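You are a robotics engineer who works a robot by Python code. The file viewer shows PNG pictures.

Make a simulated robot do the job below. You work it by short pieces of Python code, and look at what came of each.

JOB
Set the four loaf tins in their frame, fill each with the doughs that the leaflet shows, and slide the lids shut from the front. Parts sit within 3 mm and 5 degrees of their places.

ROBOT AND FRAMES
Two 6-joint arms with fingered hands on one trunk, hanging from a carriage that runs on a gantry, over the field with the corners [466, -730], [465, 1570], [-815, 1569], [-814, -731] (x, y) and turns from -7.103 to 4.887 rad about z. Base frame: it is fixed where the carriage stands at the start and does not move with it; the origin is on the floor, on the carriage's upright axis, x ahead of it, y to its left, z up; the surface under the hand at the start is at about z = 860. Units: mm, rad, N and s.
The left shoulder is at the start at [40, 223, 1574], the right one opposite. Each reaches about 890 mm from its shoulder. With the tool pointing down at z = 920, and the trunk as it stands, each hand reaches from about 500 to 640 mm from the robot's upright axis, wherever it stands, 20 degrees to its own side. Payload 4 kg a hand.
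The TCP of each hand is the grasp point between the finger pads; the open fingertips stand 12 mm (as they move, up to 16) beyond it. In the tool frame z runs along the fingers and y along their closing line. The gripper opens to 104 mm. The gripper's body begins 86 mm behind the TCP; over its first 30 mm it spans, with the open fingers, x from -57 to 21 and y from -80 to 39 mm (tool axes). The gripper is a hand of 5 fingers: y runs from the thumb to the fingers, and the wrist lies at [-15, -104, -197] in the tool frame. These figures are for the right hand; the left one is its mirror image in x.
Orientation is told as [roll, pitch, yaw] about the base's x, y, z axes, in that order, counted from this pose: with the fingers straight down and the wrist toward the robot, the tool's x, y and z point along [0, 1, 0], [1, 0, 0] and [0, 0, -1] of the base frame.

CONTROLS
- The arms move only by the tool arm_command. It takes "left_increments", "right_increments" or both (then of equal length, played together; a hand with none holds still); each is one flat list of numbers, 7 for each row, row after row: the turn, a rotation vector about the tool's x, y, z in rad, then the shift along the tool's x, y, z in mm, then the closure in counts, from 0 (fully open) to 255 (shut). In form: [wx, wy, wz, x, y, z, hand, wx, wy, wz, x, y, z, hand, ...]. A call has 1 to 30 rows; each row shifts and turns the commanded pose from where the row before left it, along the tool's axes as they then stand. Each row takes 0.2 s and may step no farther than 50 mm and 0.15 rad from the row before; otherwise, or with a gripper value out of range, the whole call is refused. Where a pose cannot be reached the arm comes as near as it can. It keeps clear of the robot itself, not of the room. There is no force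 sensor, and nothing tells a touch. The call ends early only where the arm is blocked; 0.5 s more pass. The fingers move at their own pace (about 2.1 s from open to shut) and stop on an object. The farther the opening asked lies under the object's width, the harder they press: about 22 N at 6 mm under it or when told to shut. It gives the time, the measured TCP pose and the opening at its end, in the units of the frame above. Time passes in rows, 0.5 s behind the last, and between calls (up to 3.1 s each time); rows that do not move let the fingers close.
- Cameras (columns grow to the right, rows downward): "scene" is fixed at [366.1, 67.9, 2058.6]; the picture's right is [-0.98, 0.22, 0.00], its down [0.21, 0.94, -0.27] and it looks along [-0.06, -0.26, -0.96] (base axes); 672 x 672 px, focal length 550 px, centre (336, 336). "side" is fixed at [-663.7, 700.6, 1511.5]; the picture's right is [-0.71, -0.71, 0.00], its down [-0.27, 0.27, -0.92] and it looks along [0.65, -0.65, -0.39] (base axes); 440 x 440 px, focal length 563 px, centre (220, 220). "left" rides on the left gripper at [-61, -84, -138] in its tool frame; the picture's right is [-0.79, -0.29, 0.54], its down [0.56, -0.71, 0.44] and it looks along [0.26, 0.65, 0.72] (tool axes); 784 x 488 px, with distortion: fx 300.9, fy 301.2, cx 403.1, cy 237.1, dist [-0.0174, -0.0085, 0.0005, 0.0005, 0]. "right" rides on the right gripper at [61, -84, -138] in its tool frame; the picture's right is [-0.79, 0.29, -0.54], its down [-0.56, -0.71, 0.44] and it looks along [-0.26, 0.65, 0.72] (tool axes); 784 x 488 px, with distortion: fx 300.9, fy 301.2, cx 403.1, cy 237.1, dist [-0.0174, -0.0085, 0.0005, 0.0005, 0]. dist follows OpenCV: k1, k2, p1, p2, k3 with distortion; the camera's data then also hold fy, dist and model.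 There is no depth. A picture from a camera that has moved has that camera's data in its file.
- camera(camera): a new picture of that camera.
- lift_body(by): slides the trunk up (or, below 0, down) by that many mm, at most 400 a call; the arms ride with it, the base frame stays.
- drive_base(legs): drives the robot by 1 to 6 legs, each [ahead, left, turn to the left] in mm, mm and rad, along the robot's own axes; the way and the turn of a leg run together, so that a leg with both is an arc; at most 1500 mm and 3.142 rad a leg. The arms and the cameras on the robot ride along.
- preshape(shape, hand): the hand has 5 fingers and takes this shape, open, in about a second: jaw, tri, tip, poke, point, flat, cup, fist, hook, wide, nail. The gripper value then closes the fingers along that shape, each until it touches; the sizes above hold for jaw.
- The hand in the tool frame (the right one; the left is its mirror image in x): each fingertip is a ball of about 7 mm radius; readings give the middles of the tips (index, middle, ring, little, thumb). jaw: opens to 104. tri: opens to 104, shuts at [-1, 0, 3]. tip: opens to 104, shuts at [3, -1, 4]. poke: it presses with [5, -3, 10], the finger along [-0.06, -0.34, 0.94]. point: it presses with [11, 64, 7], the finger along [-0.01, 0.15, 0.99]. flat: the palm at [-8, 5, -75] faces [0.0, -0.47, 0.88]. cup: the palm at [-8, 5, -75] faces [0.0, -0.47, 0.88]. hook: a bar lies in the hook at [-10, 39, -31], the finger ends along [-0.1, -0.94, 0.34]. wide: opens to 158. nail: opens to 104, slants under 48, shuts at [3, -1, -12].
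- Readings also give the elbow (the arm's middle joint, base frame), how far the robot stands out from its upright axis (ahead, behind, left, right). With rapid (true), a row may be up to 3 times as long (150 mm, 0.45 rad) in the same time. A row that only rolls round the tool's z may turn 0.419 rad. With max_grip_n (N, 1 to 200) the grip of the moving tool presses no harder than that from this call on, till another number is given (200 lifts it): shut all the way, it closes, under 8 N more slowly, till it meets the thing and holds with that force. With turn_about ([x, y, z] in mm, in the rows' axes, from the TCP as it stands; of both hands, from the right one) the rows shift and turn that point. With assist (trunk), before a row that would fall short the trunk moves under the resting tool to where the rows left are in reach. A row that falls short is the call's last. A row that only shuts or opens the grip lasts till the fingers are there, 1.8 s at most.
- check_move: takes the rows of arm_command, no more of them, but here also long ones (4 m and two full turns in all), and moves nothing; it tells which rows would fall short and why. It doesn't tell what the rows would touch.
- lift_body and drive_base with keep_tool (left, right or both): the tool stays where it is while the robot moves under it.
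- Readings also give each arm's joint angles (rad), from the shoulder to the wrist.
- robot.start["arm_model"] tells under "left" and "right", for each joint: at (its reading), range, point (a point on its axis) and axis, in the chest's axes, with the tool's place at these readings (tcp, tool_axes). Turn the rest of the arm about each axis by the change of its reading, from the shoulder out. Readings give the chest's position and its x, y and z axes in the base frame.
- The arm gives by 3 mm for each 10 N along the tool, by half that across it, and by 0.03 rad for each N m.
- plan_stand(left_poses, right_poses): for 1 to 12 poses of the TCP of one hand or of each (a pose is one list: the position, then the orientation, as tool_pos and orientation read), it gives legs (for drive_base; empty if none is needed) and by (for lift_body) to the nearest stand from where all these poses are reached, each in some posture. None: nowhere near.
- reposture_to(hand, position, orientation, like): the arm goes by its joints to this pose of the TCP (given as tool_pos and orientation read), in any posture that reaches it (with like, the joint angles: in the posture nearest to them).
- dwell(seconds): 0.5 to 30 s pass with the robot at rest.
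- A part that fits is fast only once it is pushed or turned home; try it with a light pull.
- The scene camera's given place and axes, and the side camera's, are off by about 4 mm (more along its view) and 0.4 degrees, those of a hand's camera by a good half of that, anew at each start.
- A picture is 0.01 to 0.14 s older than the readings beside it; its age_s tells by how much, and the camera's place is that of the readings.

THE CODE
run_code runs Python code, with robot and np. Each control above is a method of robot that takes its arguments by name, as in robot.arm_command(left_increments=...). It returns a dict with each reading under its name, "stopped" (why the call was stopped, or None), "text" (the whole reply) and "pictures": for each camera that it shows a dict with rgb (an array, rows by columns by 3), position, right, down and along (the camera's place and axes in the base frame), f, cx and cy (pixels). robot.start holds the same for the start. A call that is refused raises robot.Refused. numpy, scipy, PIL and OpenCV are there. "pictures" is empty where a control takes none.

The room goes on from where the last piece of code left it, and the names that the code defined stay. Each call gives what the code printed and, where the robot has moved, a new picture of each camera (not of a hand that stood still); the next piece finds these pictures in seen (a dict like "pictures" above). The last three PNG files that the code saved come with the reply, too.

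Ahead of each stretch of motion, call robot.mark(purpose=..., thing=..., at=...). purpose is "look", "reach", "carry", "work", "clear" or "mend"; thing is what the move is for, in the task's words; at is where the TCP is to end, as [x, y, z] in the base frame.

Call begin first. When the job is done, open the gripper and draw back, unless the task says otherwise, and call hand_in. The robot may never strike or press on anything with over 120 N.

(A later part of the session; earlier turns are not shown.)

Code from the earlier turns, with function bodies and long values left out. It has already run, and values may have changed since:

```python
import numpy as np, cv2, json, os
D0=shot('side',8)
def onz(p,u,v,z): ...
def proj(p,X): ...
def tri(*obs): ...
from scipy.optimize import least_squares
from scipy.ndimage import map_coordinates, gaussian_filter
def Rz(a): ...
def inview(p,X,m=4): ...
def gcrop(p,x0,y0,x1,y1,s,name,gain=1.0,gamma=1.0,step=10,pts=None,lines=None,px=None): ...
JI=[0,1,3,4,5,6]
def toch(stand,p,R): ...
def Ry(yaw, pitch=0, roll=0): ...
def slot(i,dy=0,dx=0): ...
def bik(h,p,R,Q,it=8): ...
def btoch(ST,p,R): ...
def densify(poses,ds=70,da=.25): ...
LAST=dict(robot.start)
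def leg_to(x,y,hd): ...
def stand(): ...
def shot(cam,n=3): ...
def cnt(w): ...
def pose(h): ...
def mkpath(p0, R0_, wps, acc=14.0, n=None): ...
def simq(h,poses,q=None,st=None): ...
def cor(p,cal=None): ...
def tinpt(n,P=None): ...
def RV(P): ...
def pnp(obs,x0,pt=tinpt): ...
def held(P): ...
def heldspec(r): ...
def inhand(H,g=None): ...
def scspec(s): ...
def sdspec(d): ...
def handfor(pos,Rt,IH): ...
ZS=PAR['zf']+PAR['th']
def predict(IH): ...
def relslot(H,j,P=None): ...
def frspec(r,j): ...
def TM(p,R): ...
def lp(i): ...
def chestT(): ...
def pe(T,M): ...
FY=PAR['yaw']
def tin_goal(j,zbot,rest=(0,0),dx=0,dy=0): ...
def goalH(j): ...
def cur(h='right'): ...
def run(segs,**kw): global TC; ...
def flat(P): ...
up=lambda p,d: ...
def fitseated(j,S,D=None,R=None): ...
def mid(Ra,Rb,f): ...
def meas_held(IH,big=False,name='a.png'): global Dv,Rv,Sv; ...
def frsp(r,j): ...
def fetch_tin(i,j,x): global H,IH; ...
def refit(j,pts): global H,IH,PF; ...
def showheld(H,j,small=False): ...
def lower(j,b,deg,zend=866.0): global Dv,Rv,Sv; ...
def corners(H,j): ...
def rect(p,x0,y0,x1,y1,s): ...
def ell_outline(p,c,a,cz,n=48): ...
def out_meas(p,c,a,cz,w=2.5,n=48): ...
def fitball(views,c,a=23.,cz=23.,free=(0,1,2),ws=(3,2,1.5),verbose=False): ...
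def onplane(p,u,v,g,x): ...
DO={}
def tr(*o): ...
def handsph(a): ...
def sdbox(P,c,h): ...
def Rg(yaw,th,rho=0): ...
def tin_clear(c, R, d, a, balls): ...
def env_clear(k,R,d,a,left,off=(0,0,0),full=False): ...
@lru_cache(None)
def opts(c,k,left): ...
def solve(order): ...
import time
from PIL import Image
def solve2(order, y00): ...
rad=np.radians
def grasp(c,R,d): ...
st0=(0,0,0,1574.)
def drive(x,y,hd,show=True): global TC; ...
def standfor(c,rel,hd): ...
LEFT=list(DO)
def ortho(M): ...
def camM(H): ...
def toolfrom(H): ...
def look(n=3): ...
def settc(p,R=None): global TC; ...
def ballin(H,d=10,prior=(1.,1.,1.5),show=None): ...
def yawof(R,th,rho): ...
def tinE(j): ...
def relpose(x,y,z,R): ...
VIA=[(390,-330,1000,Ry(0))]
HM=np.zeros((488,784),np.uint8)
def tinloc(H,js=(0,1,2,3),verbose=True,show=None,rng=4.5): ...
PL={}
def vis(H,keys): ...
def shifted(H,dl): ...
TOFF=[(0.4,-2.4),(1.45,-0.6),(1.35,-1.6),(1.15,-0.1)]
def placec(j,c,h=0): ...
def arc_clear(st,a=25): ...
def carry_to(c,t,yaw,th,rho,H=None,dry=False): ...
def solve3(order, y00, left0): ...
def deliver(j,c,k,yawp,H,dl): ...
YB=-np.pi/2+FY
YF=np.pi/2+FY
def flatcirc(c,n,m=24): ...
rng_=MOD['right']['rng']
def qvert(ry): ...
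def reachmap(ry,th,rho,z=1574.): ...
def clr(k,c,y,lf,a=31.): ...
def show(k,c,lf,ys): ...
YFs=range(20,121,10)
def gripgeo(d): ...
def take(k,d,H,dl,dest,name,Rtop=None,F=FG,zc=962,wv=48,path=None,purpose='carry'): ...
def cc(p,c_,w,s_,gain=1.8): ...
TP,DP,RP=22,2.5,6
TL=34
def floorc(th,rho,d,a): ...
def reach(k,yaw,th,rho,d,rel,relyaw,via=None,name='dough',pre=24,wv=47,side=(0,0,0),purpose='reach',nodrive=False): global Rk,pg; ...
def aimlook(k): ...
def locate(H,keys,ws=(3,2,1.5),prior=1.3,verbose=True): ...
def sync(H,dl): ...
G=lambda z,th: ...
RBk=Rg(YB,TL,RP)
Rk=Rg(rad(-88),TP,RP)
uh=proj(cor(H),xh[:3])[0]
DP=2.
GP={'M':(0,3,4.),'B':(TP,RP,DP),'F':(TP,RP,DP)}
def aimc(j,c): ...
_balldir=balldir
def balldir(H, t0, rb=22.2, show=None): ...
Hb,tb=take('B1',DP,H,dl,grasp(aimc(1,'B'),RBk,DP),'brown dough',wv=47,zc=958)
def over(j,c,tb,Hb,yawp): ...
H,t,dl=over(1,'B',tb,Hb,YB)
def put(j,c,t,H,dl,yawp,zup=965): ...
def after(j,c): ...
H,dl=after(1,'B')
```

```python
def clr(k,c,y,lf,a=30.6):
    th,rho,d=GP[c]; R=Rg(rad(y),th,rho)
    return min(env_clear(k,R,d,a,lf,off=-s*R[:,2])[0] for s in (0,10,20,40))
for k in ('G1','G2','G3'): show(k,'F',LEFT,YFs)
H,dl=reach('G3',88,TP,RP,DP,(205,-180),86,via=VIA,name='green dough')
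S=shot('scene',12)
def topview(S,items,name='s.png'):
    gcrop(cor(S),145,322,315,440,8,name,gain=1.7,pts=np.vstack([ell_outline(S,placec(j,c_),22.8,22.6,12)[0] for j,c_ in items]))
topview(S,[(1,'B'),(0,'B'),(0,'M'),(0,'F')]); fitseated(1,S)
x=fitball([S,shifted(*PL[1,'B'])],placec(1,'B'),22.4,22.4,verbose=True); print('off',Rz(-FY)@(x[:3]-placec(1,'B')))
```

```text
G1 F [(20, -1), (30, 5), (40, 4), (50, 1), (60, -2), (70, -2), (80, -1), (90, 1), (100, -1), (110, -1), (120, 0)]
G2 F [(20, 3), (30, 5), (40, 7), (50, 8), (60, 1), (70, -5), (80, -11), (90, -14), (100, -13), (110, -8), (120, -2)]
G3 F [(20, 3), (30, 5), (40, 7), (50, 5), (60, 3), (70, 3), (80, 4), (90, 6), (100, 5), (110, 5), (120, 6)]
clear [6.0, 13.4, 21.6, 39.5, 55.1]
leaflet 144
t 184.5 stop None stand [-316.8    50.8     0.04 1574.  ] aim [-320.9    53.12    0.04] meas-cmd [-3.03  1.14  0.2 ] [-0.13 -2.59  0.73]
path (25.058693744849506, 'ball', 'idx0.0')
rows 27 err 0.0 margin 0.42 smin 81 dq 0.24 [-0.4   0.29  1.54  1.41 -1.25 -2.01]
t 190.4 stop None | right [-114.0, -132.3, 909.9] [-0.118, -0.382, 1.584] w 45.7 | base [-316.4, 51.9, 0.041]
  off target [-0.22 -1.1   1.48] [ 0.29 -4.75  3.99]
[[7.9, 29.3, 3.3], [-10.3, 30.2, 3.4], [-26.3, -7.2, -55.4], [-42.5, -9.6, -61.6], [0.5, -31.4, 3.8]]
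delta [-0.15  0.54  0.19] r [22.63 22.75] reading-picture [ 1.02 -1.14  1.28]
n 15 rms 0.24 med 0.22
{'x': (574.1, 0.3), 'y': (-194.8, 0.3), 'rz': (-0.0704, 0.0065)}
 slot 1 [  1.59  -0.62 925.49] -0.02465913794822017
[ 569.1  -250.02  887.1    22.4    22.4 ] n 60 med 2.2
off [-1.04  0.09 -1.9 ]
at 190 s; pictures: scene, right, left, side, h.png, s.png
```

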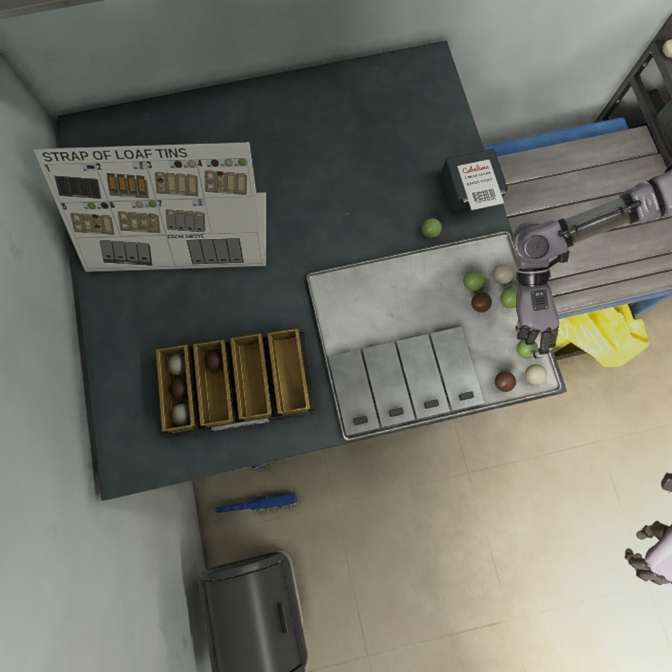

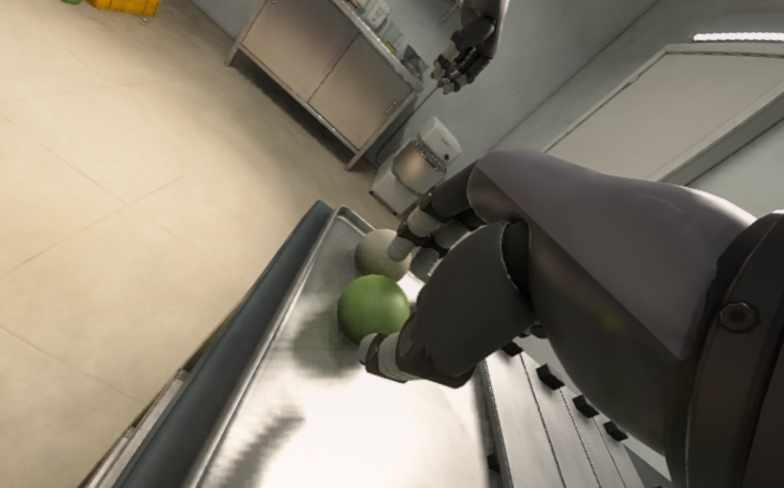

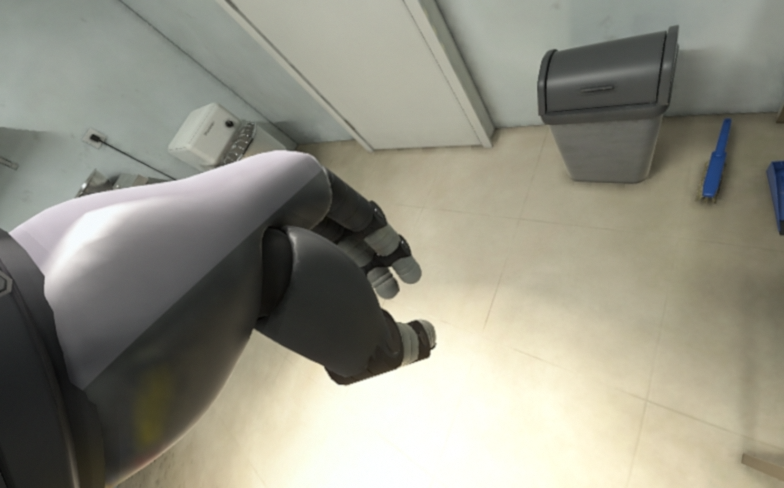

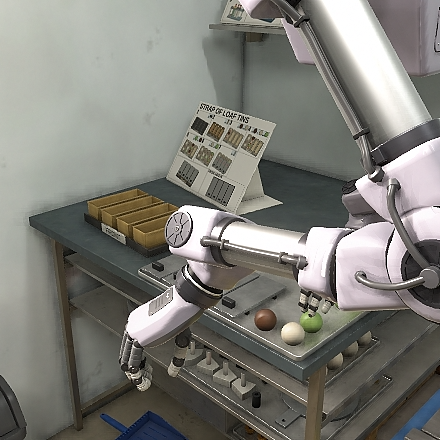

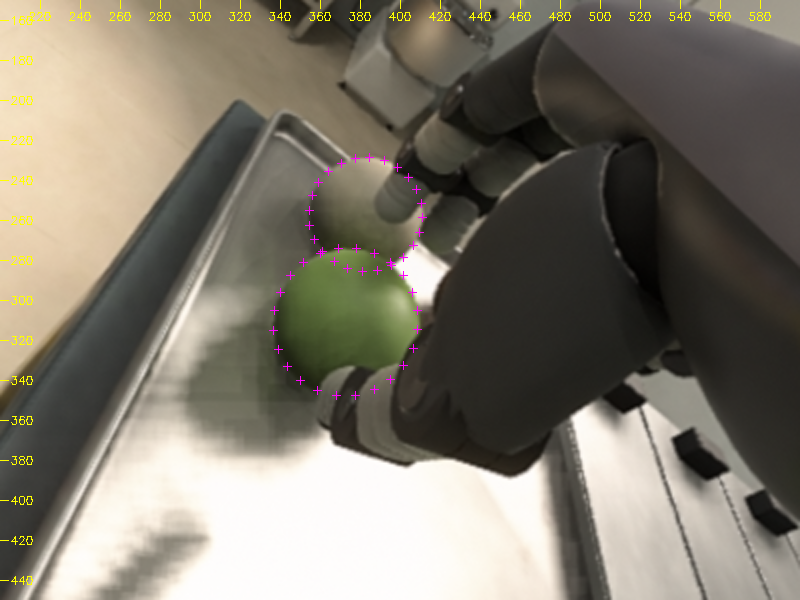

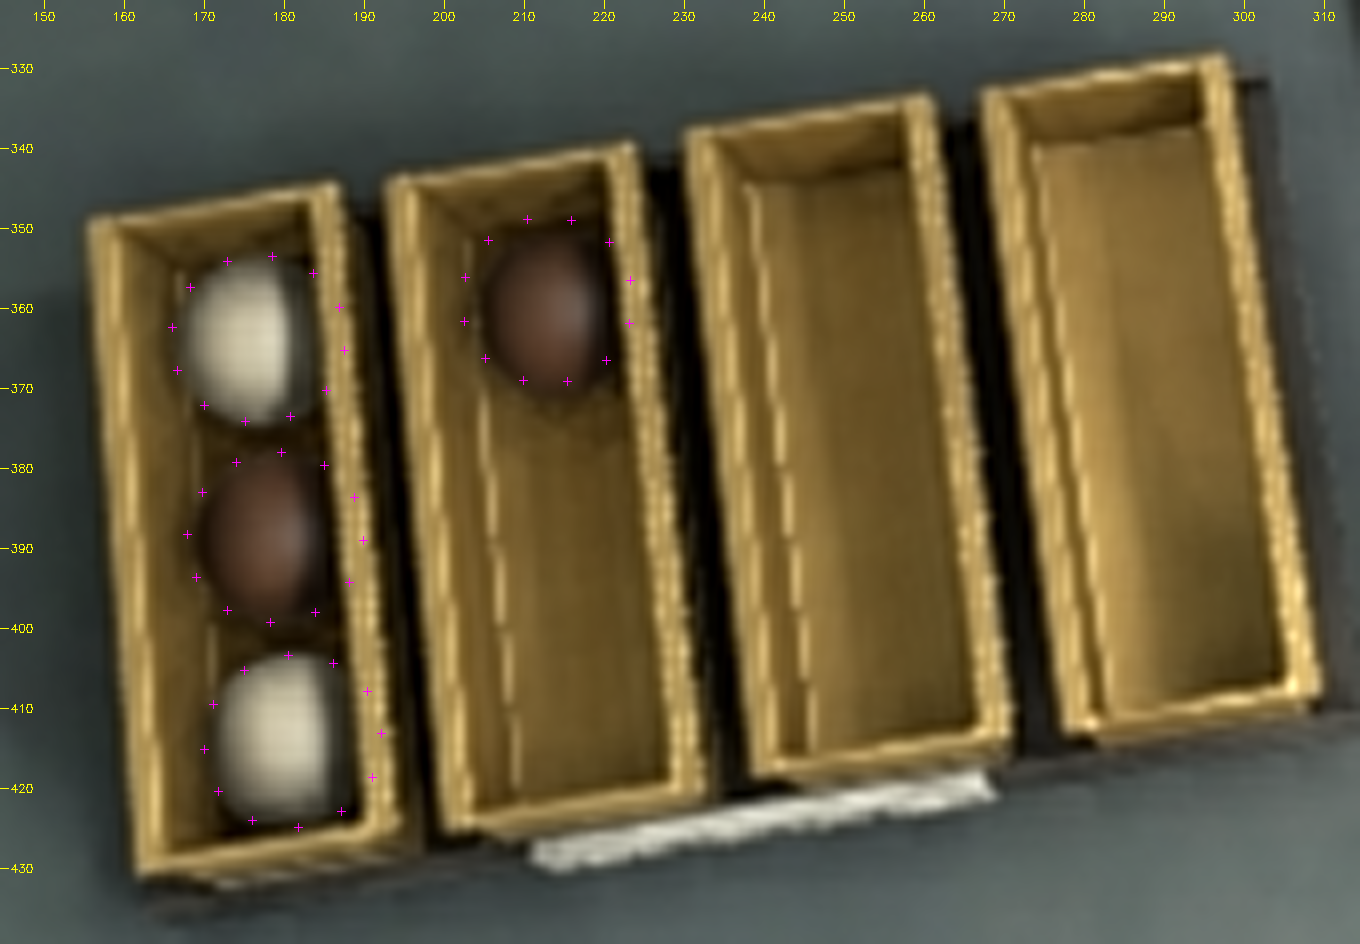

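```python
def chroma(p):
    a=cv2.GaussianBlur(p['rgb'].astype(np.float32),(0,0),.5 if p['cam']!='right' else 1.)+2; s=a.sum(2,keepdims=True); return a/s
def cfit(views,c,free=(0,1,2),rb=22.5,ws=(3,2,1.5),vis_=None):
    # ball in a tin: outline by colour change, only where the rim does not hide it
    x=np.array(c,float); free=list(free); j=int(np.argmin([np.linalg.norm(slot(i)-x[:2]) for i in range(4)])); o=placec(j,'M')
    for w in ws:
        M=[]
        for p in views:
            k_=1 if p['cam']!='right' else 2.5; X,uv=ell_outline(p,x,rb,rb,72); g=chroma(p); cp=cor(p)['position']
            Y=X+(cp-X)*((ZS-X[:,2])/(cp[2]-X[:,2]))[:,None]; Yl=(Y-o)@Rz(FY); ok=(abs(Yl[:,0])<23)&(abs(Yl[:,1])<81)&inview(cor(p),X,10)&(X[:,2]>x[2]-14)
            if p['cam']=='right':
                ii=np.clip(uv.round().astype(int),0,[783,487]); ok&=~((HM[ii[:,1],ii[:,0]]>0)&((ii[:,0]>383)|((ii[:,1]>326)&(ii[:,0]>355))))
            tg=np.roll(uv,-1,0)-np.roll(uv,1,0); nn=np.c_[tg[:,1],-tg[:,0]]; nn/=np.linalg.norm(nn,axis=1)[:,None]; nn*=np.sign(((uv-uv.mean(0))*nn).sum(1))[:,None]
            o_=np.arange(-w*k_-.5,w*k_+.51,.1); G=uv[:,None]+o_[None,:,None]*nn[:,None]
            pr=np.stack([map_coordinates(g[...,k],[G[...,1],G[...,0]],order=1) for k in range(3)],2); m=np.linalg.norm(pr[:,10:]-pr[:,:-10],axis=2); i=m.argmax(1)
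            ok&=(i>0)&(i<m.shape[1]-1); M.append((p,np.where(ok)[0],uv+o_[5:-5][i][:,None]*nn,nn,.35*k_))
        def f(y):
            z=x.copy(); z[free]=y; return np.concatenate([((ell_outline(p,z,rb,rb,72)[1]-uv)*nn).sum(1)[i]/sg for p,i,uv,nn,sg in M])
        s=least_squares(f,x[free],loss='cauchy'); x[free]=s.x
    return x,len(s.fun),round(float(np.median(abs(s.fun))),2)
def offs(j,c,views,free=(0,1,2)):
    x,n,m=cfit(views,placec(j,c),free); print(j,c,Rz(-FY)@(x-placec(j,c)),n,m); return x
for c_ in 'BMF': offs(0,c_,[S],(0,1)); offs(0,c_,[S,shifted(*PL[0,'M'])])
offs(1,'B',[S],(0,1)); x=offs(1,'B',[S,shifted(*PL[1,'B'])])
ch=chroma(S); im=np.clip((ch[...,2]-.1)/.25,0,1)*255; q=dict(cor(S)); q['rgb']=np.dstack([im]*3)
gcrop(q,150,335,240,435,10,'s.png',pts=np.vstack([ell_outline(S,x,22.5,22.5,16)[0]]+[ell_outline(S,placec(0,c_),22.5,22.5,16)[0] for c_ in 'BMF']))
```

```text
0 B [0.07 0.78 0.  ] 50 1.25
0 B [-0.08  1.24  1.44] 88 1.09
0 M [-4.44  2.69  0.  ] 38 1.94
0 M [-1.83 -0.48  1.76] 91 1.34
0 F [-1.68 -1.87  0.  ] 38 1.15
0 F [ 1.16 -0.21  4.58] 93 0.85
1 B [-3.73  3.45  0.  ] 43 0.86
1 B [-3.41  3.52  1.  ] 84 0.91
at 190 s; pictures: s.png
```

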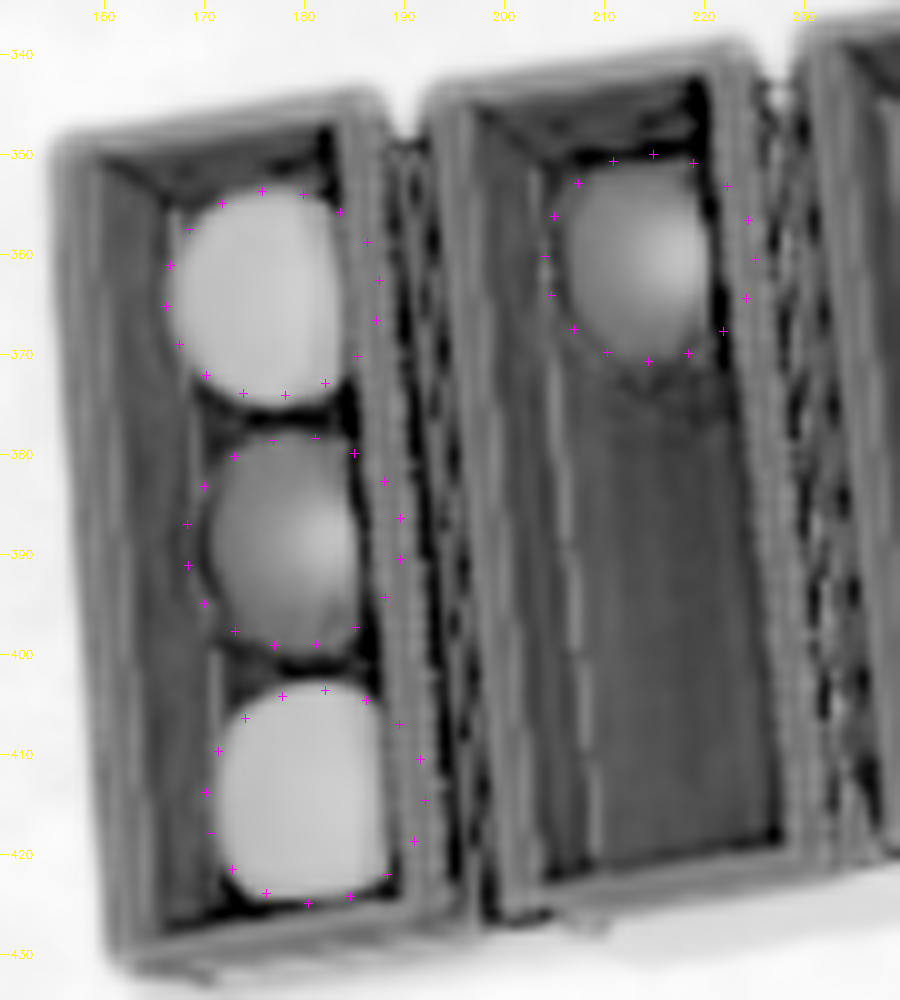

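```python
HG3,dlG3=H,dl
Hr=put.H; d_=tinloc(Hr,rng=5); p,R=Hr['tool']
print('tool true',Rz(-FY)@(p+d_-placec(1,'B')),'held ball would be',Rz(-FY)@(p+d_+R@t-placec(1,'B')))
pts=np.vstack([ell_outline(Hr,q-d_,22.5,22.5,36)[0] for q in (placec(1,'B'),)])
a=gcrop(cor(Hr),350,230,450,350,7,None,gain=2.5,pts=pts)
pts=np.vstack([ell_outline(Hr,q-d_,22.5,22.5,36)[0] for q in (placec(1,'B')+Rz(FY)@[-2.5,2.9,0],)])
b=gcrop(cor(Hr),350,230,450,350,7,None,gain=2.5,pts=pts)
Image.fromarray(np.hstack([a,b])).save('h.png')
```

```text
tin delta [ 1.8 -0.8  0.5] n 228 score 0.6
tool true [ 0.2  11.95 11.96] held ball would be [0.89 7.34 5.05]
at 190 s; pictures: h.png
```

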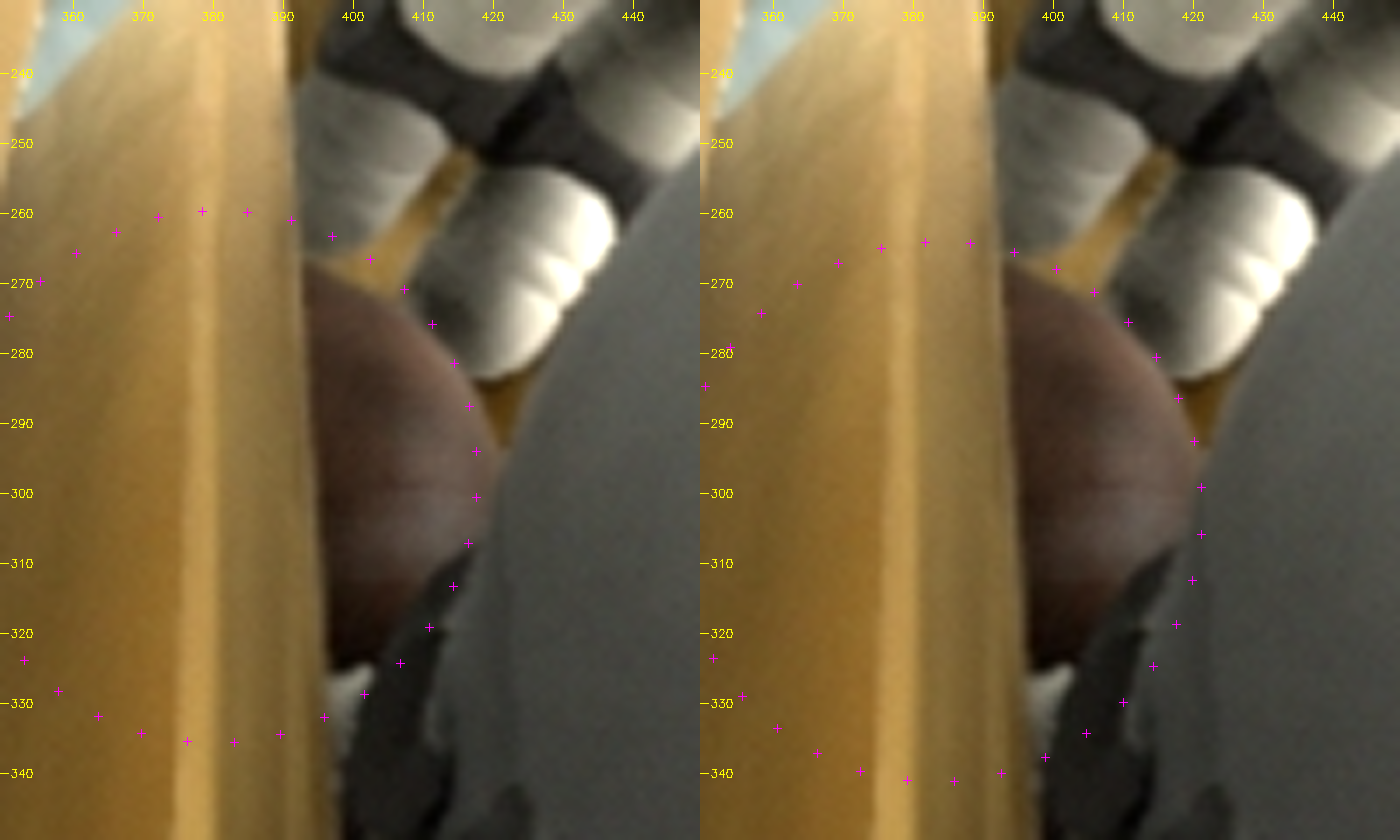

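```python
FG=3.5
def placec(j,c,h=0):
    dy={'B':-56.,'M':0,'F':56.}[c]; o=TOFF[j]
    return np.r_[slot(j,dy+o[1],o[0]),889+h]
def aimc(j,c):
    return placec(j,c,5.5) if c=='M' else placec(j,c,7)+Rz(FY)@[0,3.8 if c=='B' else -3.8,0]
def take(k,d,H,dl,dest,name,Rtop=None,zc=960,wv=47,path=None,purpose='carry'):
    pg=grasp(DO[k],Rk,d); sync(H,dl)
    run([([(pg,Rk,14,0)],cnt(wv)),(1,cnt(wv)),(1,255)],max_grip_n=FG); print(LAST['right_fingertips'])
    Ha=look(2); ta=balldir(Ha,gripgeo(d)[1]); a=np.array(LAST['right_fingertips']); assert a[0,1]-a[4,1]>40 and np.linalg.norm(ta-gripgeo(d)[1])<3.5
    robot.mark(purpose=purpose,thing=name,at=np.array(dest).tolist())
    Rt=Rk if Rtop is None else Rtop; top=grasp([DO[k][0],DO[k][1],zc],Rt,d)
    run([(path or [(up(pg,8),Rk,8,0),(top,Rt,30,0)],255)],max_grip_n=FG); print(LAST['right_fingertips'])
    Hb=look(2); tb=balldir(Hb,gripgeo(d)[1])
    Image.fromarray(np.hstack([gcrop(cor(h_),320,230,450,360,4,None,gain=1.3) for h_ in (Ha,Hb)])).save('h.png')
    LEFT.remove(k); take.ta=ta; return Hb,tb
def fuse(H,dv,yawp):
    bias=np.array([1.7,-1.7,.9]) if yawp<0 else np.array([0.,0.,0.])
    return .55*dv+.45*(.5*(pose('right')[0]-H['tool'][0])+bias)
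def over(j,c,tb,Hb,yawp):
    th,rho,d=GP[c]
    carry_to(aimc(j,c),tb,yawp,th,rho,Hb); print(LAST['right_fingertips']); a=np.array(LAST['right_fingertips']); assert a[0,1]-a[4,1]>38,'lost'
    H=look(); t=balldir(H,gripgeo(d)[1]); dv=tinloc(H,rng=5,show='t.png'); dl=fuse(H,dv,yawp); print('reading-picture',pose('right')[0]-H['tool'][0],'used',dl)
    assert np.linalg.norm(t-tb)<2.5 and abs(dv).max()<4.8
    return H,.7*take.ta+.3*t,dl
RBk=Rg(YB,TL,RP); RF=Rg(YF,TL,RP)
Hb,tb=take('G3',DP,HG3,dlG3,grasp(aimc(1,'F'),RF,DP),'green dough')
assert np.linalg.norm(tb-take.ta)<2.5
H,t,dl=over(1,'F',tb,Hb,YF); print(t)
```

```text
rows 5 err 0.0 margin 0.65 smin 102 dq 0.05 [-0.35  0.25  1.43  1.38 -1.25 -2.08]
t 192.4 stop None | right [-110.0, -123.7, 886.3] [-0.118, -0.381, 1.575] w 38.0 | base [-316.4, 51.9, 0.041]
  off target [ 1.14 -1.41  0.01] [-0.73 -4.76 -5.  ]
[[8.8, 25.6, 4.2], [-10.4, 25.3, 4.2], [-24.9, -6.7, -57.9], [-42.0, -8.7, -63.7], [0.2, -26.8, 2.9]]
ball in tool [0.09 0.84 5.81] r 22.4 n 50 med 0.29
   -> [0.4  0.41 5.08]
rows 5 err 0.0 margin 0.65 smin 104 dq 0.13 [-0.5   0.33  1.81  1.39 -1.25 -1.83]
t 193.9 stop None | right [-109.7, -121.9, 965.6] [-0.116, -0.383, 1.576] w 36.1 | base [-316.4, 51.9, 0.041]
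  off target [1.44 0.39 0.88] [ 1.26 -2.89 -3.26]
[[7.5, 24.7, 4.2], [-10.4, 25.3, 4.2], [-26.9, -5.8, -62.6], [-43.3, -8.5, -66.9], [-0.2, -24.3, 2.9]]
ball in tool [0.86 1.04 6.03] r 21.5 n 53 med 0.59
   -> [0.82 1.11 6.14]
to [376.28  32.83   0.  ] leaflet clearance 78
t 198.3 stop None stand [ 375.    32.     0.  1574.5] aim [376.29  32.83   0.  ] meas-cmd [ 2.93 -0.46  0.28] [ 1.18 -2.01 -1.18]
[[6.5, 4.3, 3.9], [-9.8, 1.2, 3.0], [-26.9, -5.8, -62.6], [-43.3, -8.5, -66.9], [0.1, -6.1, 3.0]]
Traceback (most recent call last):
  File "code135", line 30, in <module>
    H,t,dl=over(1,'F',tb,Hb,YF); print(t)
           ~~~~^^^^^^^^^^^^^^^^
  File "code135", line 23, in over
    carry_to(aimc(j,c),tb,yawp,th,rho,Hb); print(LAST['right_fingertips']); a=np.array(LAST['right_fingertips']); assert a[0,1]-a[4,1]>38,'lost'
                                                                                                                         ^^^^^^^^^^^^^^^^
AssertionError: lost
at 198 s; pictures: scene, right, left, side, h.png
```

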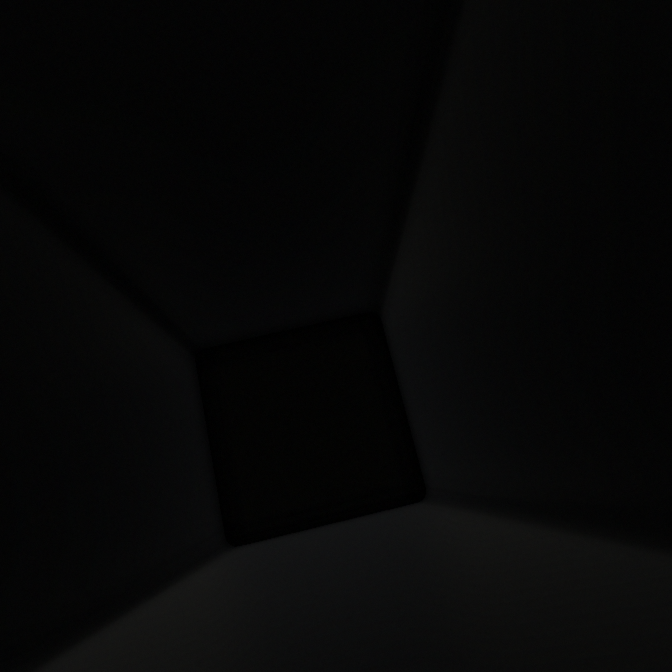

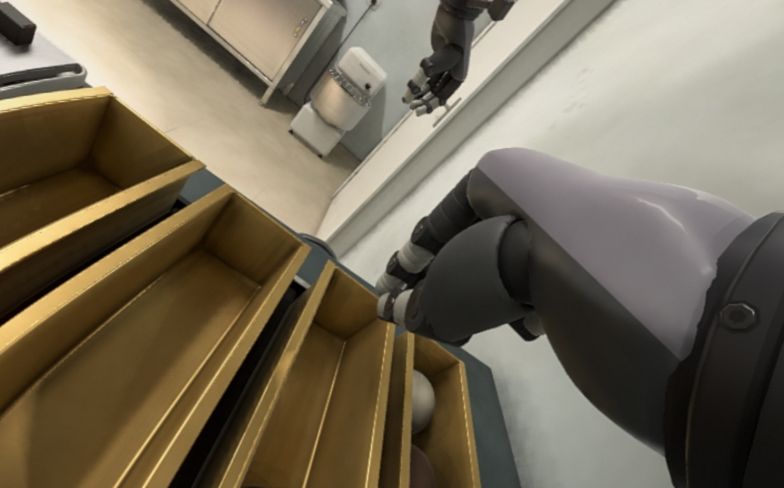

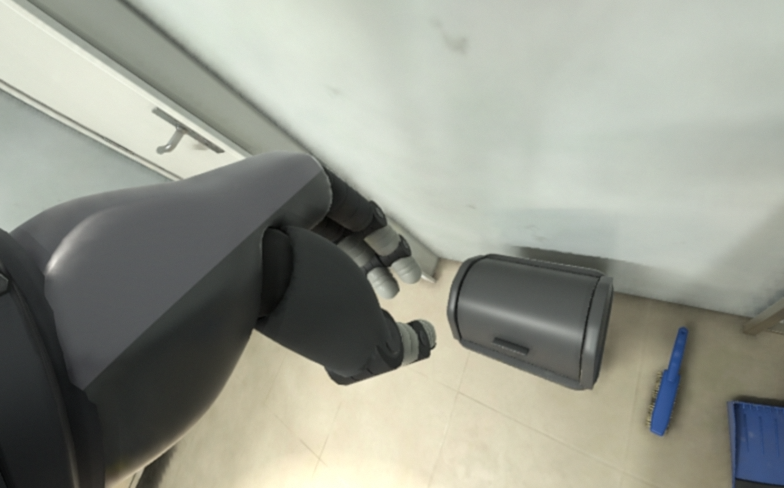

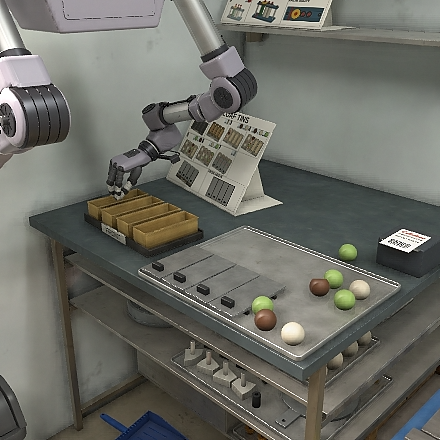

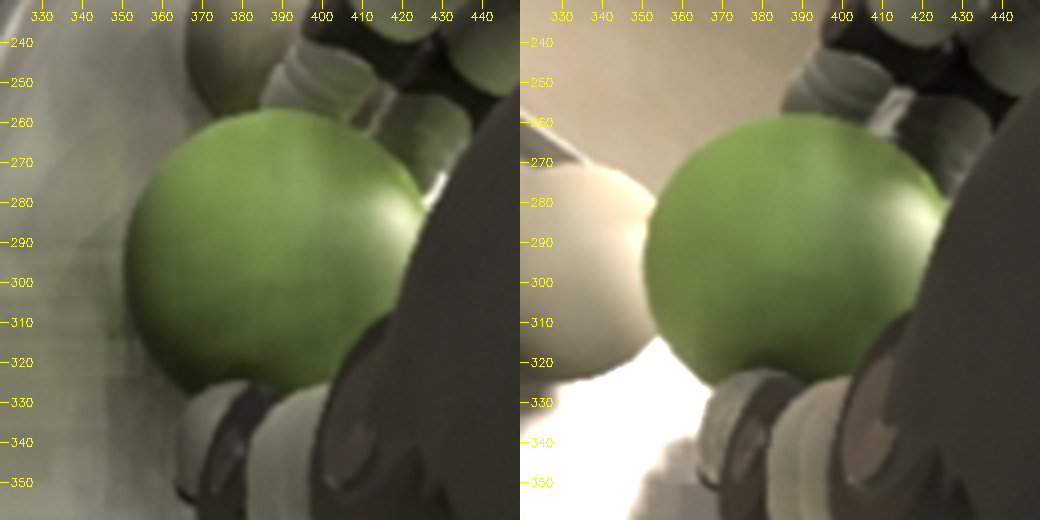

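```python
D=shot('side',24)
c=onz(cor(D),262.5,306.5,885); x=fitball([D],c,22.6,22.6,free=(0,1),verbose=True)
for k in LEFT: print(k,fitball([D],DO[k],22.7,22.6,free=(0,1))[:3]-DO[k])
a=gcrop(cor(D),200,270,320,350,7,None,gain=1.2); b=gcrop(cor(D0),200,270,320,350,7,None,gain=1.2)
Image.fromarray(np.hstack([a,b])).save('d.png')
u,v=proj(cor(D),x[:3])[0].round().astype(int); gcrop(cor(D),u-16,v-16,u+16,v+16,22,'d2.png',gain=1.1,pts=ell_outline(D,x[:3],22.8,22.8,24)[0])
q0=np.array(LAST['right_joint angles'])[JI]; s=stand(); pr,Rr_=toch((s[0],s[1],s[2],0),*cur())
for nm_,ry,th,ys,via in (('F',86,22,(-150,-220,-290),[]),('F34',86,34,(-150,-220),[]),('MF',86,0,(-200,-280,-360),[]),('B',-94,22,(-420,-480,-560),[([390,-330,1000],Ry(0),50,0)]),('B34',-94,34,(-420,-480),[([390,-330,1000],Ry(0),50,0)]),('MB',-94,0,(-420,-500),[([390,-330,1000],Ry(0),50,0)])):
    R=Rg(rad(ry),th,5)
    for y in ys:
        q=simq('right',mkpath(pr,Rr_,via+[(grasp([200,y,930],R,2),R,50,0)]),q0,st0)[4]; row=[]
        for x_ in (-450,-375,-300,-200,-100,250,300,350,400):
            o=simq('right',mkpath(grasp([200,y,930],R,2),R,[(grasp([x_,y,950],R,2),R,50,0),(grasp([x_,y,882],R,2),R,50,0)]),q,st0); row.append('%d:%s'%(x_,'x' if o[0]>1 else '%.0f/%.2f'%(o[2],o[1])))
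        print(nm_,y,row)
```

```text
[ -6.34 -89.49 885.    22.6   22.6 ] n 40 med 0.62
G0 [-0.24  0.48  0.  ]
G1 [-0.03 -0.35  0.  ]
W2 [-0.02 -0.07  0.  ]
G2 [ 0.17 -0.16  0.  ]
B3 [-0.12 -0.13  0.  ]
W4 [0.24 0.33 0.  ]
B2 [ 0.22 -0.33  0.  ]
F -150 ['-450:x', '-375:x', '-300:x', '-200:x', '-100:91/0.07', '250:101/0.57', '300:92/0.55', '350:76/0.54', '400:47/0.53']
F -220 ['-450:x', '-375:x', '-300:x', '-200:71/0.01', '-100:87/0.08', '250:91/0.69', '300:79/0.64', '350:60/0.60', '400:7/0.40']
F -290 ['-450:x', '-375:x', '-300:x', '-200:x', '-100:77/0.11', '250:73/0.63', '300:57/0.59', '350:21/0.54', '400:x']
F34 -150 ['-450:x', '-375:x', '-300:x', '-200:x', '-100:80/0.19', '250:73/0.60', '300:55/0.58', '350:10/0.44', '400:x']
F34 -220 ['-450:x', '-375:x', '-300:x', '-200:x', '-100:66/0.16', '250:54/0.51', '300:25/0.48', '350:x', '400:x']
MF -200 ['-450:x', '-375:x', '-300:x', '-200:x', '-100:x', '250:119/0.49', '300:119/0.48', '350:118/0.48', '400:100/0.47']
MF -280 ['-450:x', '-375:x', '-300:x', '-200:x', '-100:x', '250:113/0.65', '300:114/0.65', '350:104/0.63', '400:84/0.60']
MF -360 ['-450:x', '-375:x', '-300:x', '-200:x', '-100:x', '250:102/0.65', '300:95/0.66', '350:80/0.65', '400:54/0.61']
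B -420 ['-450:x', '-375:x', '-300:x', '-200:x', '-100:97/0.13', '250:96/0.39', '300:83/0.39', '350:61/0.39', '400:x']
B -480 ['-450:x', '-375:x', '-300:x', '-200:x', '-100:92/0.13', '250:92/0.50', '300:78/0.49', '350:54/0.47', '400:x']
B -560 ['-450:x', '-375:x', '-300:x', '-200:x', '-100:81/0.14', '250:80/0.64', '300:62/0.57', '350:25/0.21', '400:x']
B34 -420 ['-450:x', '-375:x', '-300:x', '-200:x', '-100:86/0.09', '250:69/0.36', '300:46/0.36', '350:x', '400:x']
B34 -480 ['-450:x', '-375:x', '-300:x', '-200:x', '-100:83/0.09', '250:66/0.47', '300:42/0.35', '350:x', '400:x']
MB -420 ['-450:x', '-375:x', '-300:x', '-200:x', '-100:x', '250:123/0.49', '300:115/0.49', '350:100/0.48', '400:76/0.47']
MB -500 ['-450:x', '-375:x', '-300:x', '-200:x', '-100:x', '250:117/0.65', '300:106/0.64', '350:87/0.62', '400:55/0.54']
at 198 s; pictures: d.png, d2.png
```

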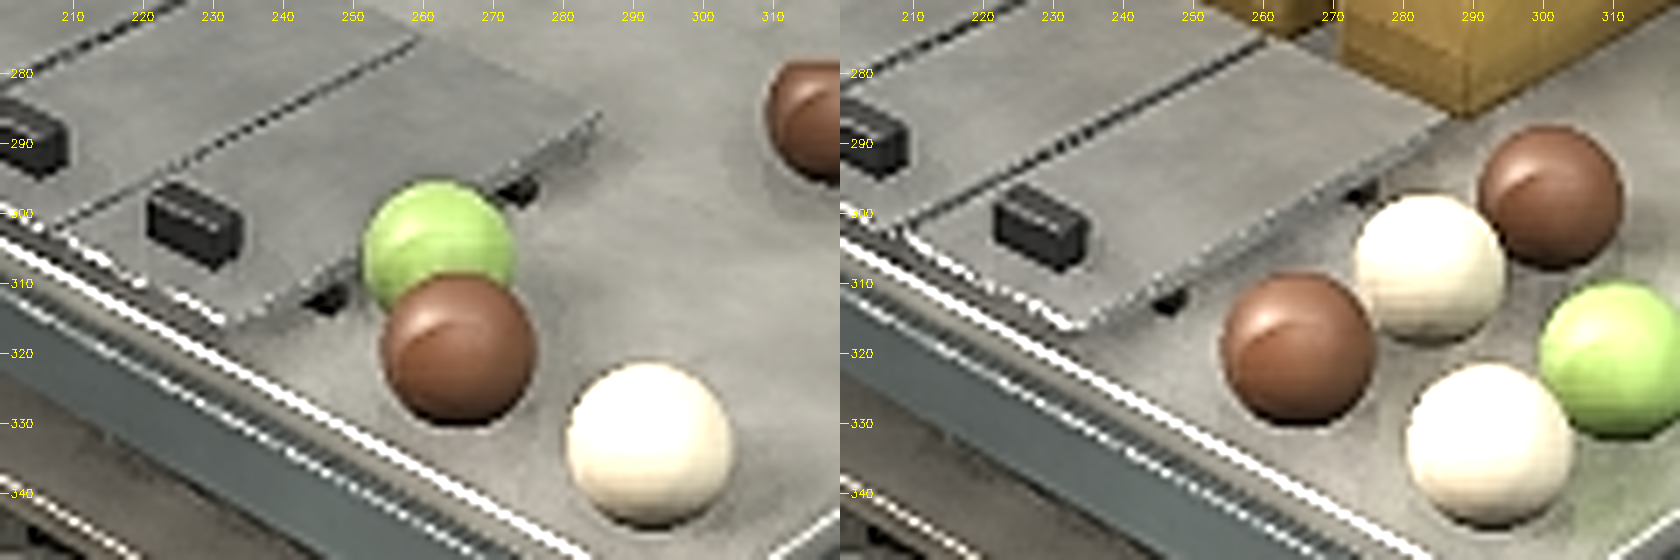

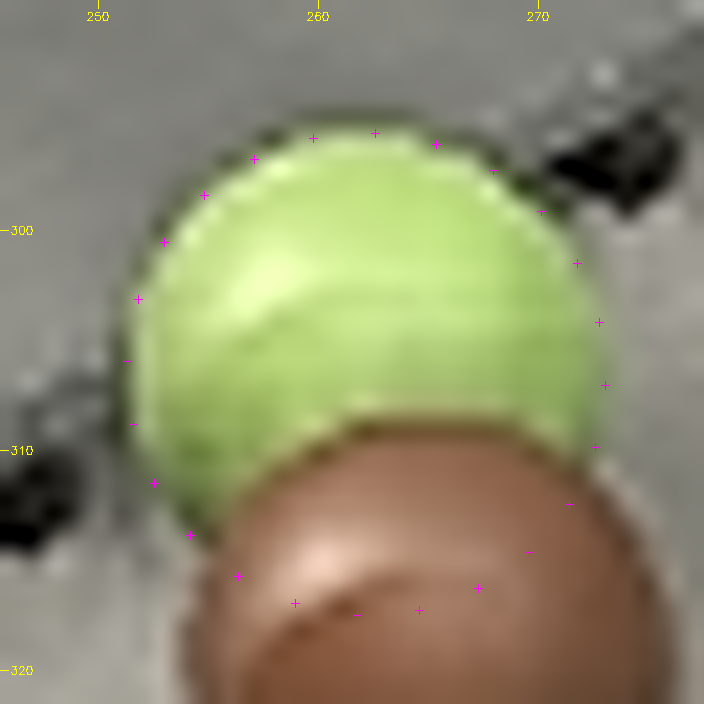

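```python
DO['G3']=np.array([-5.,-91.5,883.5]); LEFT.append('G3'); ODD={'B2','G3'}
qF=simq('right',mkpath(pr,Rr_,[([200,-200,950],Rg(rad(86),22,5),50,0)]),q0,st0)[4]
q00=simq('right',mkpath(pr,Rr_,[([390,-330,1000],Ry(0),50,0)]),q0,st0)[4]
qB=simq('right',mkpath([390,-330,1000],Ry(0),[([200,-470,950],Rg(rad(-94),22,5),50,0)]),q00,st0)[4]
def findstand(c0,yaws,j,c,yawp,zs=(1574,),top=3,step=50,hds=None,ret=False):
    th,rho,d=GP[c]; Rp=Rg(yawp,0 if c=='M' else TL,rho); Rh=Rg(yawp,th,rho); b=aimc(j,c); out=[]
    hds=np.arange(-1.6,.61,.2) if hds is None else hds
    ST=np.array([(x,y,h,z) for x in np.arange(-100,461,step) for y in np.arange(-200,501,step) for h in hds for z in zs])
    # start from the place and run backwards
    seed=qF if yawp>0 else qB
    Q,e,s,P=bik('right',*btoch(ST,grasp(b,Rp,d),Rp),np.tile(seed,(len(ST),1)),25); ok=(e<1)&(Q[:,4]<-.15)&(Q[:,1]>-.1)&(s>30); ST,Q,s0=ST[ok],Q[ok],s[ok]
    for y in yaws:
        R0_=Rg(rad(y),th,rho); Dn=densify([(grasp(b,Rp,d),Rp),(grasp([b[0],b[1],958],Rh,d),Rh),(grasp([c0[0],c0[1],950],R0_,d),R0_),(grasp(c0,R0_,d),R0_)],60,.2)
        S_,Q_,sc=ST,Q,s0; mg=np.full(len(Q),9.)
        for p,R in Dn:
            if not len(Q_): break
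            Qn,e,s,P=bik('right',*btoch(S_,p,R),Q_,5); ok=(e<1.5)&(abs(Qn-Q_).max(1)<.6)&(Qn[:,1]>-.1)
            mg=np.minimum(mg,np.minimum(Qn-rng_[:,0],rng_[:,1]-Qn).min(1)); sc=np.minimum(sc,s); S_,Q_,sc,mg=[a[ok] for a in (S_,Qn,sc,mg)]
        if len(Q_):
            v=np.minimum(sc,mg*400); i=v.argmax(); out.append((round(v[i]),y,S_[i].round(2).tolist(),round(sc[i]),round(mg[i],2)))
    out.sort(key=lambda a:-a[0]); return out[:top]
t0=time.time()
for k,j,c,yp,ys in [('G3',1,'F',YF,(0,30,60,90,120)),('G1',1,'F',YF,(0,30,60,90,120)),('W2',1,'M',YF,(-60,-30,0,32,60,90)),('W2',1,'M',YB,(-150,-120,-90,-35)),('B3',2,'F',YF,(0,30,60,90,120)),('B3',2,'B',YB,(-180,-150,-120,-90)),('G0',2,'M',YB,(-150,-120,-90,-45))]:
    print(k,j,c,round(np.degrees(yp)),findstand(DO[k],ys,j,c,yp,zs=(1574,1620),step=60))
print(time.time()-t0)
```

```text
G3 1 F 86 [(19, 120, [260.0, -20.0, -0.2, 1574.0], 44, np.float64(0.05)), (2, 90, [320.0, 40.0, -0.4, 1574.0], 30, np.float64(0.0))]
G1 1 F 86 [(9, 120, [200.0, -80.0, -0.0, 1574.0], 42, np.float64(0.02))]
W2 1 M 86 []
W2 1 M -94 [(43, -150, [260.0, 340.0, -0.4, 1574.0], 43, np.float64(0.23)), (9, -120, [200.0, 340.0, -0.2, 1574.0], 25, np.float64(0.02))]
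B3 2 F 86 [(34, 120, [200.0, 40.0, -0.2, 1574.0], 41, np.float64(0.08)), (4, 90, [260.0, 40.0, -0.4, 1574.0], 49, np.float64(0.01))]
B3 2 B -94 [(77, -180, [440.0, 280.0, -0.6, 1574.0], 79, np.float64(0.19)), (70, -150, [440.0, 280.0, -0.8, 1574.0], 70, np.float64(0.2)), (33, -120, [260.0, 280.0, -0.4, 1574.0], 37, np.float64(0.08))]
G0 2 M -94 [(90, -120, [140.0, 220.0, -0.2, 1574.0], 90, np.float64(0.26)), (73, -150, [140.0, 220.0, -0.2, 1574.0], 73, np.float64(0.31)), (49, -90, [80.0, 220.0, -0.2, 1574.0], 49, np.float64(0.27))]
20.368584394454956
at 198 s; pictures: none, as the robot has not moved
```

```python
show('G2','F',LEFT,range(36,56,3))
R_=Rg(rad(86),TP,RP)
for rel in ((-60,-280),(-30,-280),(0,-280)):
    o=simq('right',mkpath(pr,Rr_,[(grasp([*rel,950],R_,2),R_,50,0),(grasp([*rel,882],R_,2),R_,50,0),(grasp([*rel,950],R_,2),R_,50,0)]),q0,st0); print(rel,np.round(o[:4],2),o[4])
H,dl=reach('G2',46,TP,RP,DP,(-20,-280),86,name='green dough',purpose='mend')
```

```text
G2 F [(36, 6), (39, 7), (42, 8), (45, 9), (48, 9), (51, 7), (54, 5)]
(-60, -280) [ 0.05  0.14 84.4   0.21] [-1.01  0.65  1.62  1.99 -1.03 -2.56]
(-30, -280) [ 0.04  0.18 86.14  0.25] [-0.97  0.66  1.65  1.96 -1.03 -2.48]
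(0, -280) [ 0.03  0.23 88.96  0.18] [-0.92  0.67  1.67  1.93 -1.03 -2.41]
clear [9.3, 12.6, 14.7, 22.7, 43.8]
leaflet -5
Traceback (most recent call last):
  File "code138", line 6, in <module>
    H,dl=reach('G2',46,TP,RP,DP,(-20,-280),86,name='green dough',purpose='mend')
         ~~~~~^^^^^^^^^^^^^^^^^^^^^^^^^^^^^^^^^^^^^^^^^^^^^^^^^^^^^^^^^^^^^^^^^^
  File "code121", line 8, in reach
    st=standfor(DO[k],rel,rad(yaw-relyaw)); ac=arc_clear(st); print('leaflet',round(ac)); assert ac>15
                                                                                                 ^^^^^
AssertionError
at 198 s; pictures: none, as the robot has not moved
```

```python
Sc=cor(S); LF=[onz(Sc,249.5,142.5,1124),onz(Sc,35,149,1124),onz(Sc,266,265,864),onz(Sc,85,271,864)]; print(np.round(LF))
print(tri((Sc,249.5,142.5),(cor(D),275.5,123)))
nL=np.cross(LF[3]-LF[2],LF[0]-LF[2]); nL/=np.linalg.norm(nL); nL*=np.sign(nL[1]); print(nL)
def leaf(W): 
    f=(W-LF[2])@nL; sx=min(LF[0][0],LF[2][0])-W[:,0]; return np.where((f>0)&(sx>0),np.hypot(f,sx),np.maximum(f,sx))
def arc_clear(st,a=25):
    s=stand(); leg=leg_to(*st); S_,nm=handsph(a); p,R=cur(); P=Rz(-s[2])@(p+S_[:,:3]@R.T-[s[0],s[1],0]).T; w=1e9
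    for f in np.linspace(0,1,41):
        th=leg[2]*f; k_=1 if abs(th)<1e-6 else np.sin(th/2)/(th/2); o=Rz(s[2]+th/2)@np.array([leg[0],leg[1],0])*f*k_+[s[0],s[1],0]
        W=(Rz(s[2]+th)@P).T+o; w=min(w,(leaf(W)-S_[:,3]).min())
    return w
print(arc_clear(standfor(DO['G2'],(-20,-280),rad(-40))))
```

```text
[[ 386. -599. 1124.]
 [ 797. -680. 1124.]
 [ 415. -452.  864.]
 [ 830. -533.  864.]]
(array([ 386.67, -595.45, 1127.36]), [0.9, 0.9])
[0.17 0.85 0.5 ]
96.65091066769645
at 198 s; pictures: none, as the robot has not moved
```

```python
H,dl=reach('G2',46,TP,RP,DP,(-20,-280),86,name='green dough',purpose='mend')
S=shot('scene',8); D=shot('side',8)
gcrop(cor(H),0,0,784,488,2,'h.png',step=50,pts=np.vstack([ell_outline(H,DO[q]-dl,22.8,22.6,16)[0] for q in LEFT]))
```

```text
clear [9.3, 12.6, 14.7, 22.7, 43.8]
leaflet 97
t 200.8 stop None stand [  83.3  -35.8   -0.7 1574.3] aim [ 85.52 -38.35  -0.7 ] meas-cmd [ 1.8  -1.86  0.18] [-2.51 -1.64 -3.07]
path (15.707106412966482, 'ball', 'th0.0')
rows 10 err 0.0 margin 0.26 smin 91 dq 0.13 [-0.79  0.56  1.42  1.88 -1.16 -2.54]
t 203.3 stop None | right [-119.3, -245.4, 906.6] [-0.115, -0.383, 0.84] w 46.3 | base [85.4, -35.1, -0.711]
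  off target [ 1.23  0.5  -1.63] [-0.39 -2.3  -5.85]
[[7.6, 31.2, 4.4], [-9.9, 29.2, 3.2], [-26.4, -7.2, -55.0], [-42.4, -10.0, -61.5], [1.0, -31.0, 3.1]]
delta [-1.24  1.02 -0.69] r [22.75 22.63 22.7 ] reading-picture [-0.93 -0.55 -1.1 ]
at 203 s; pictures: scene, right, left, side, h.png
```

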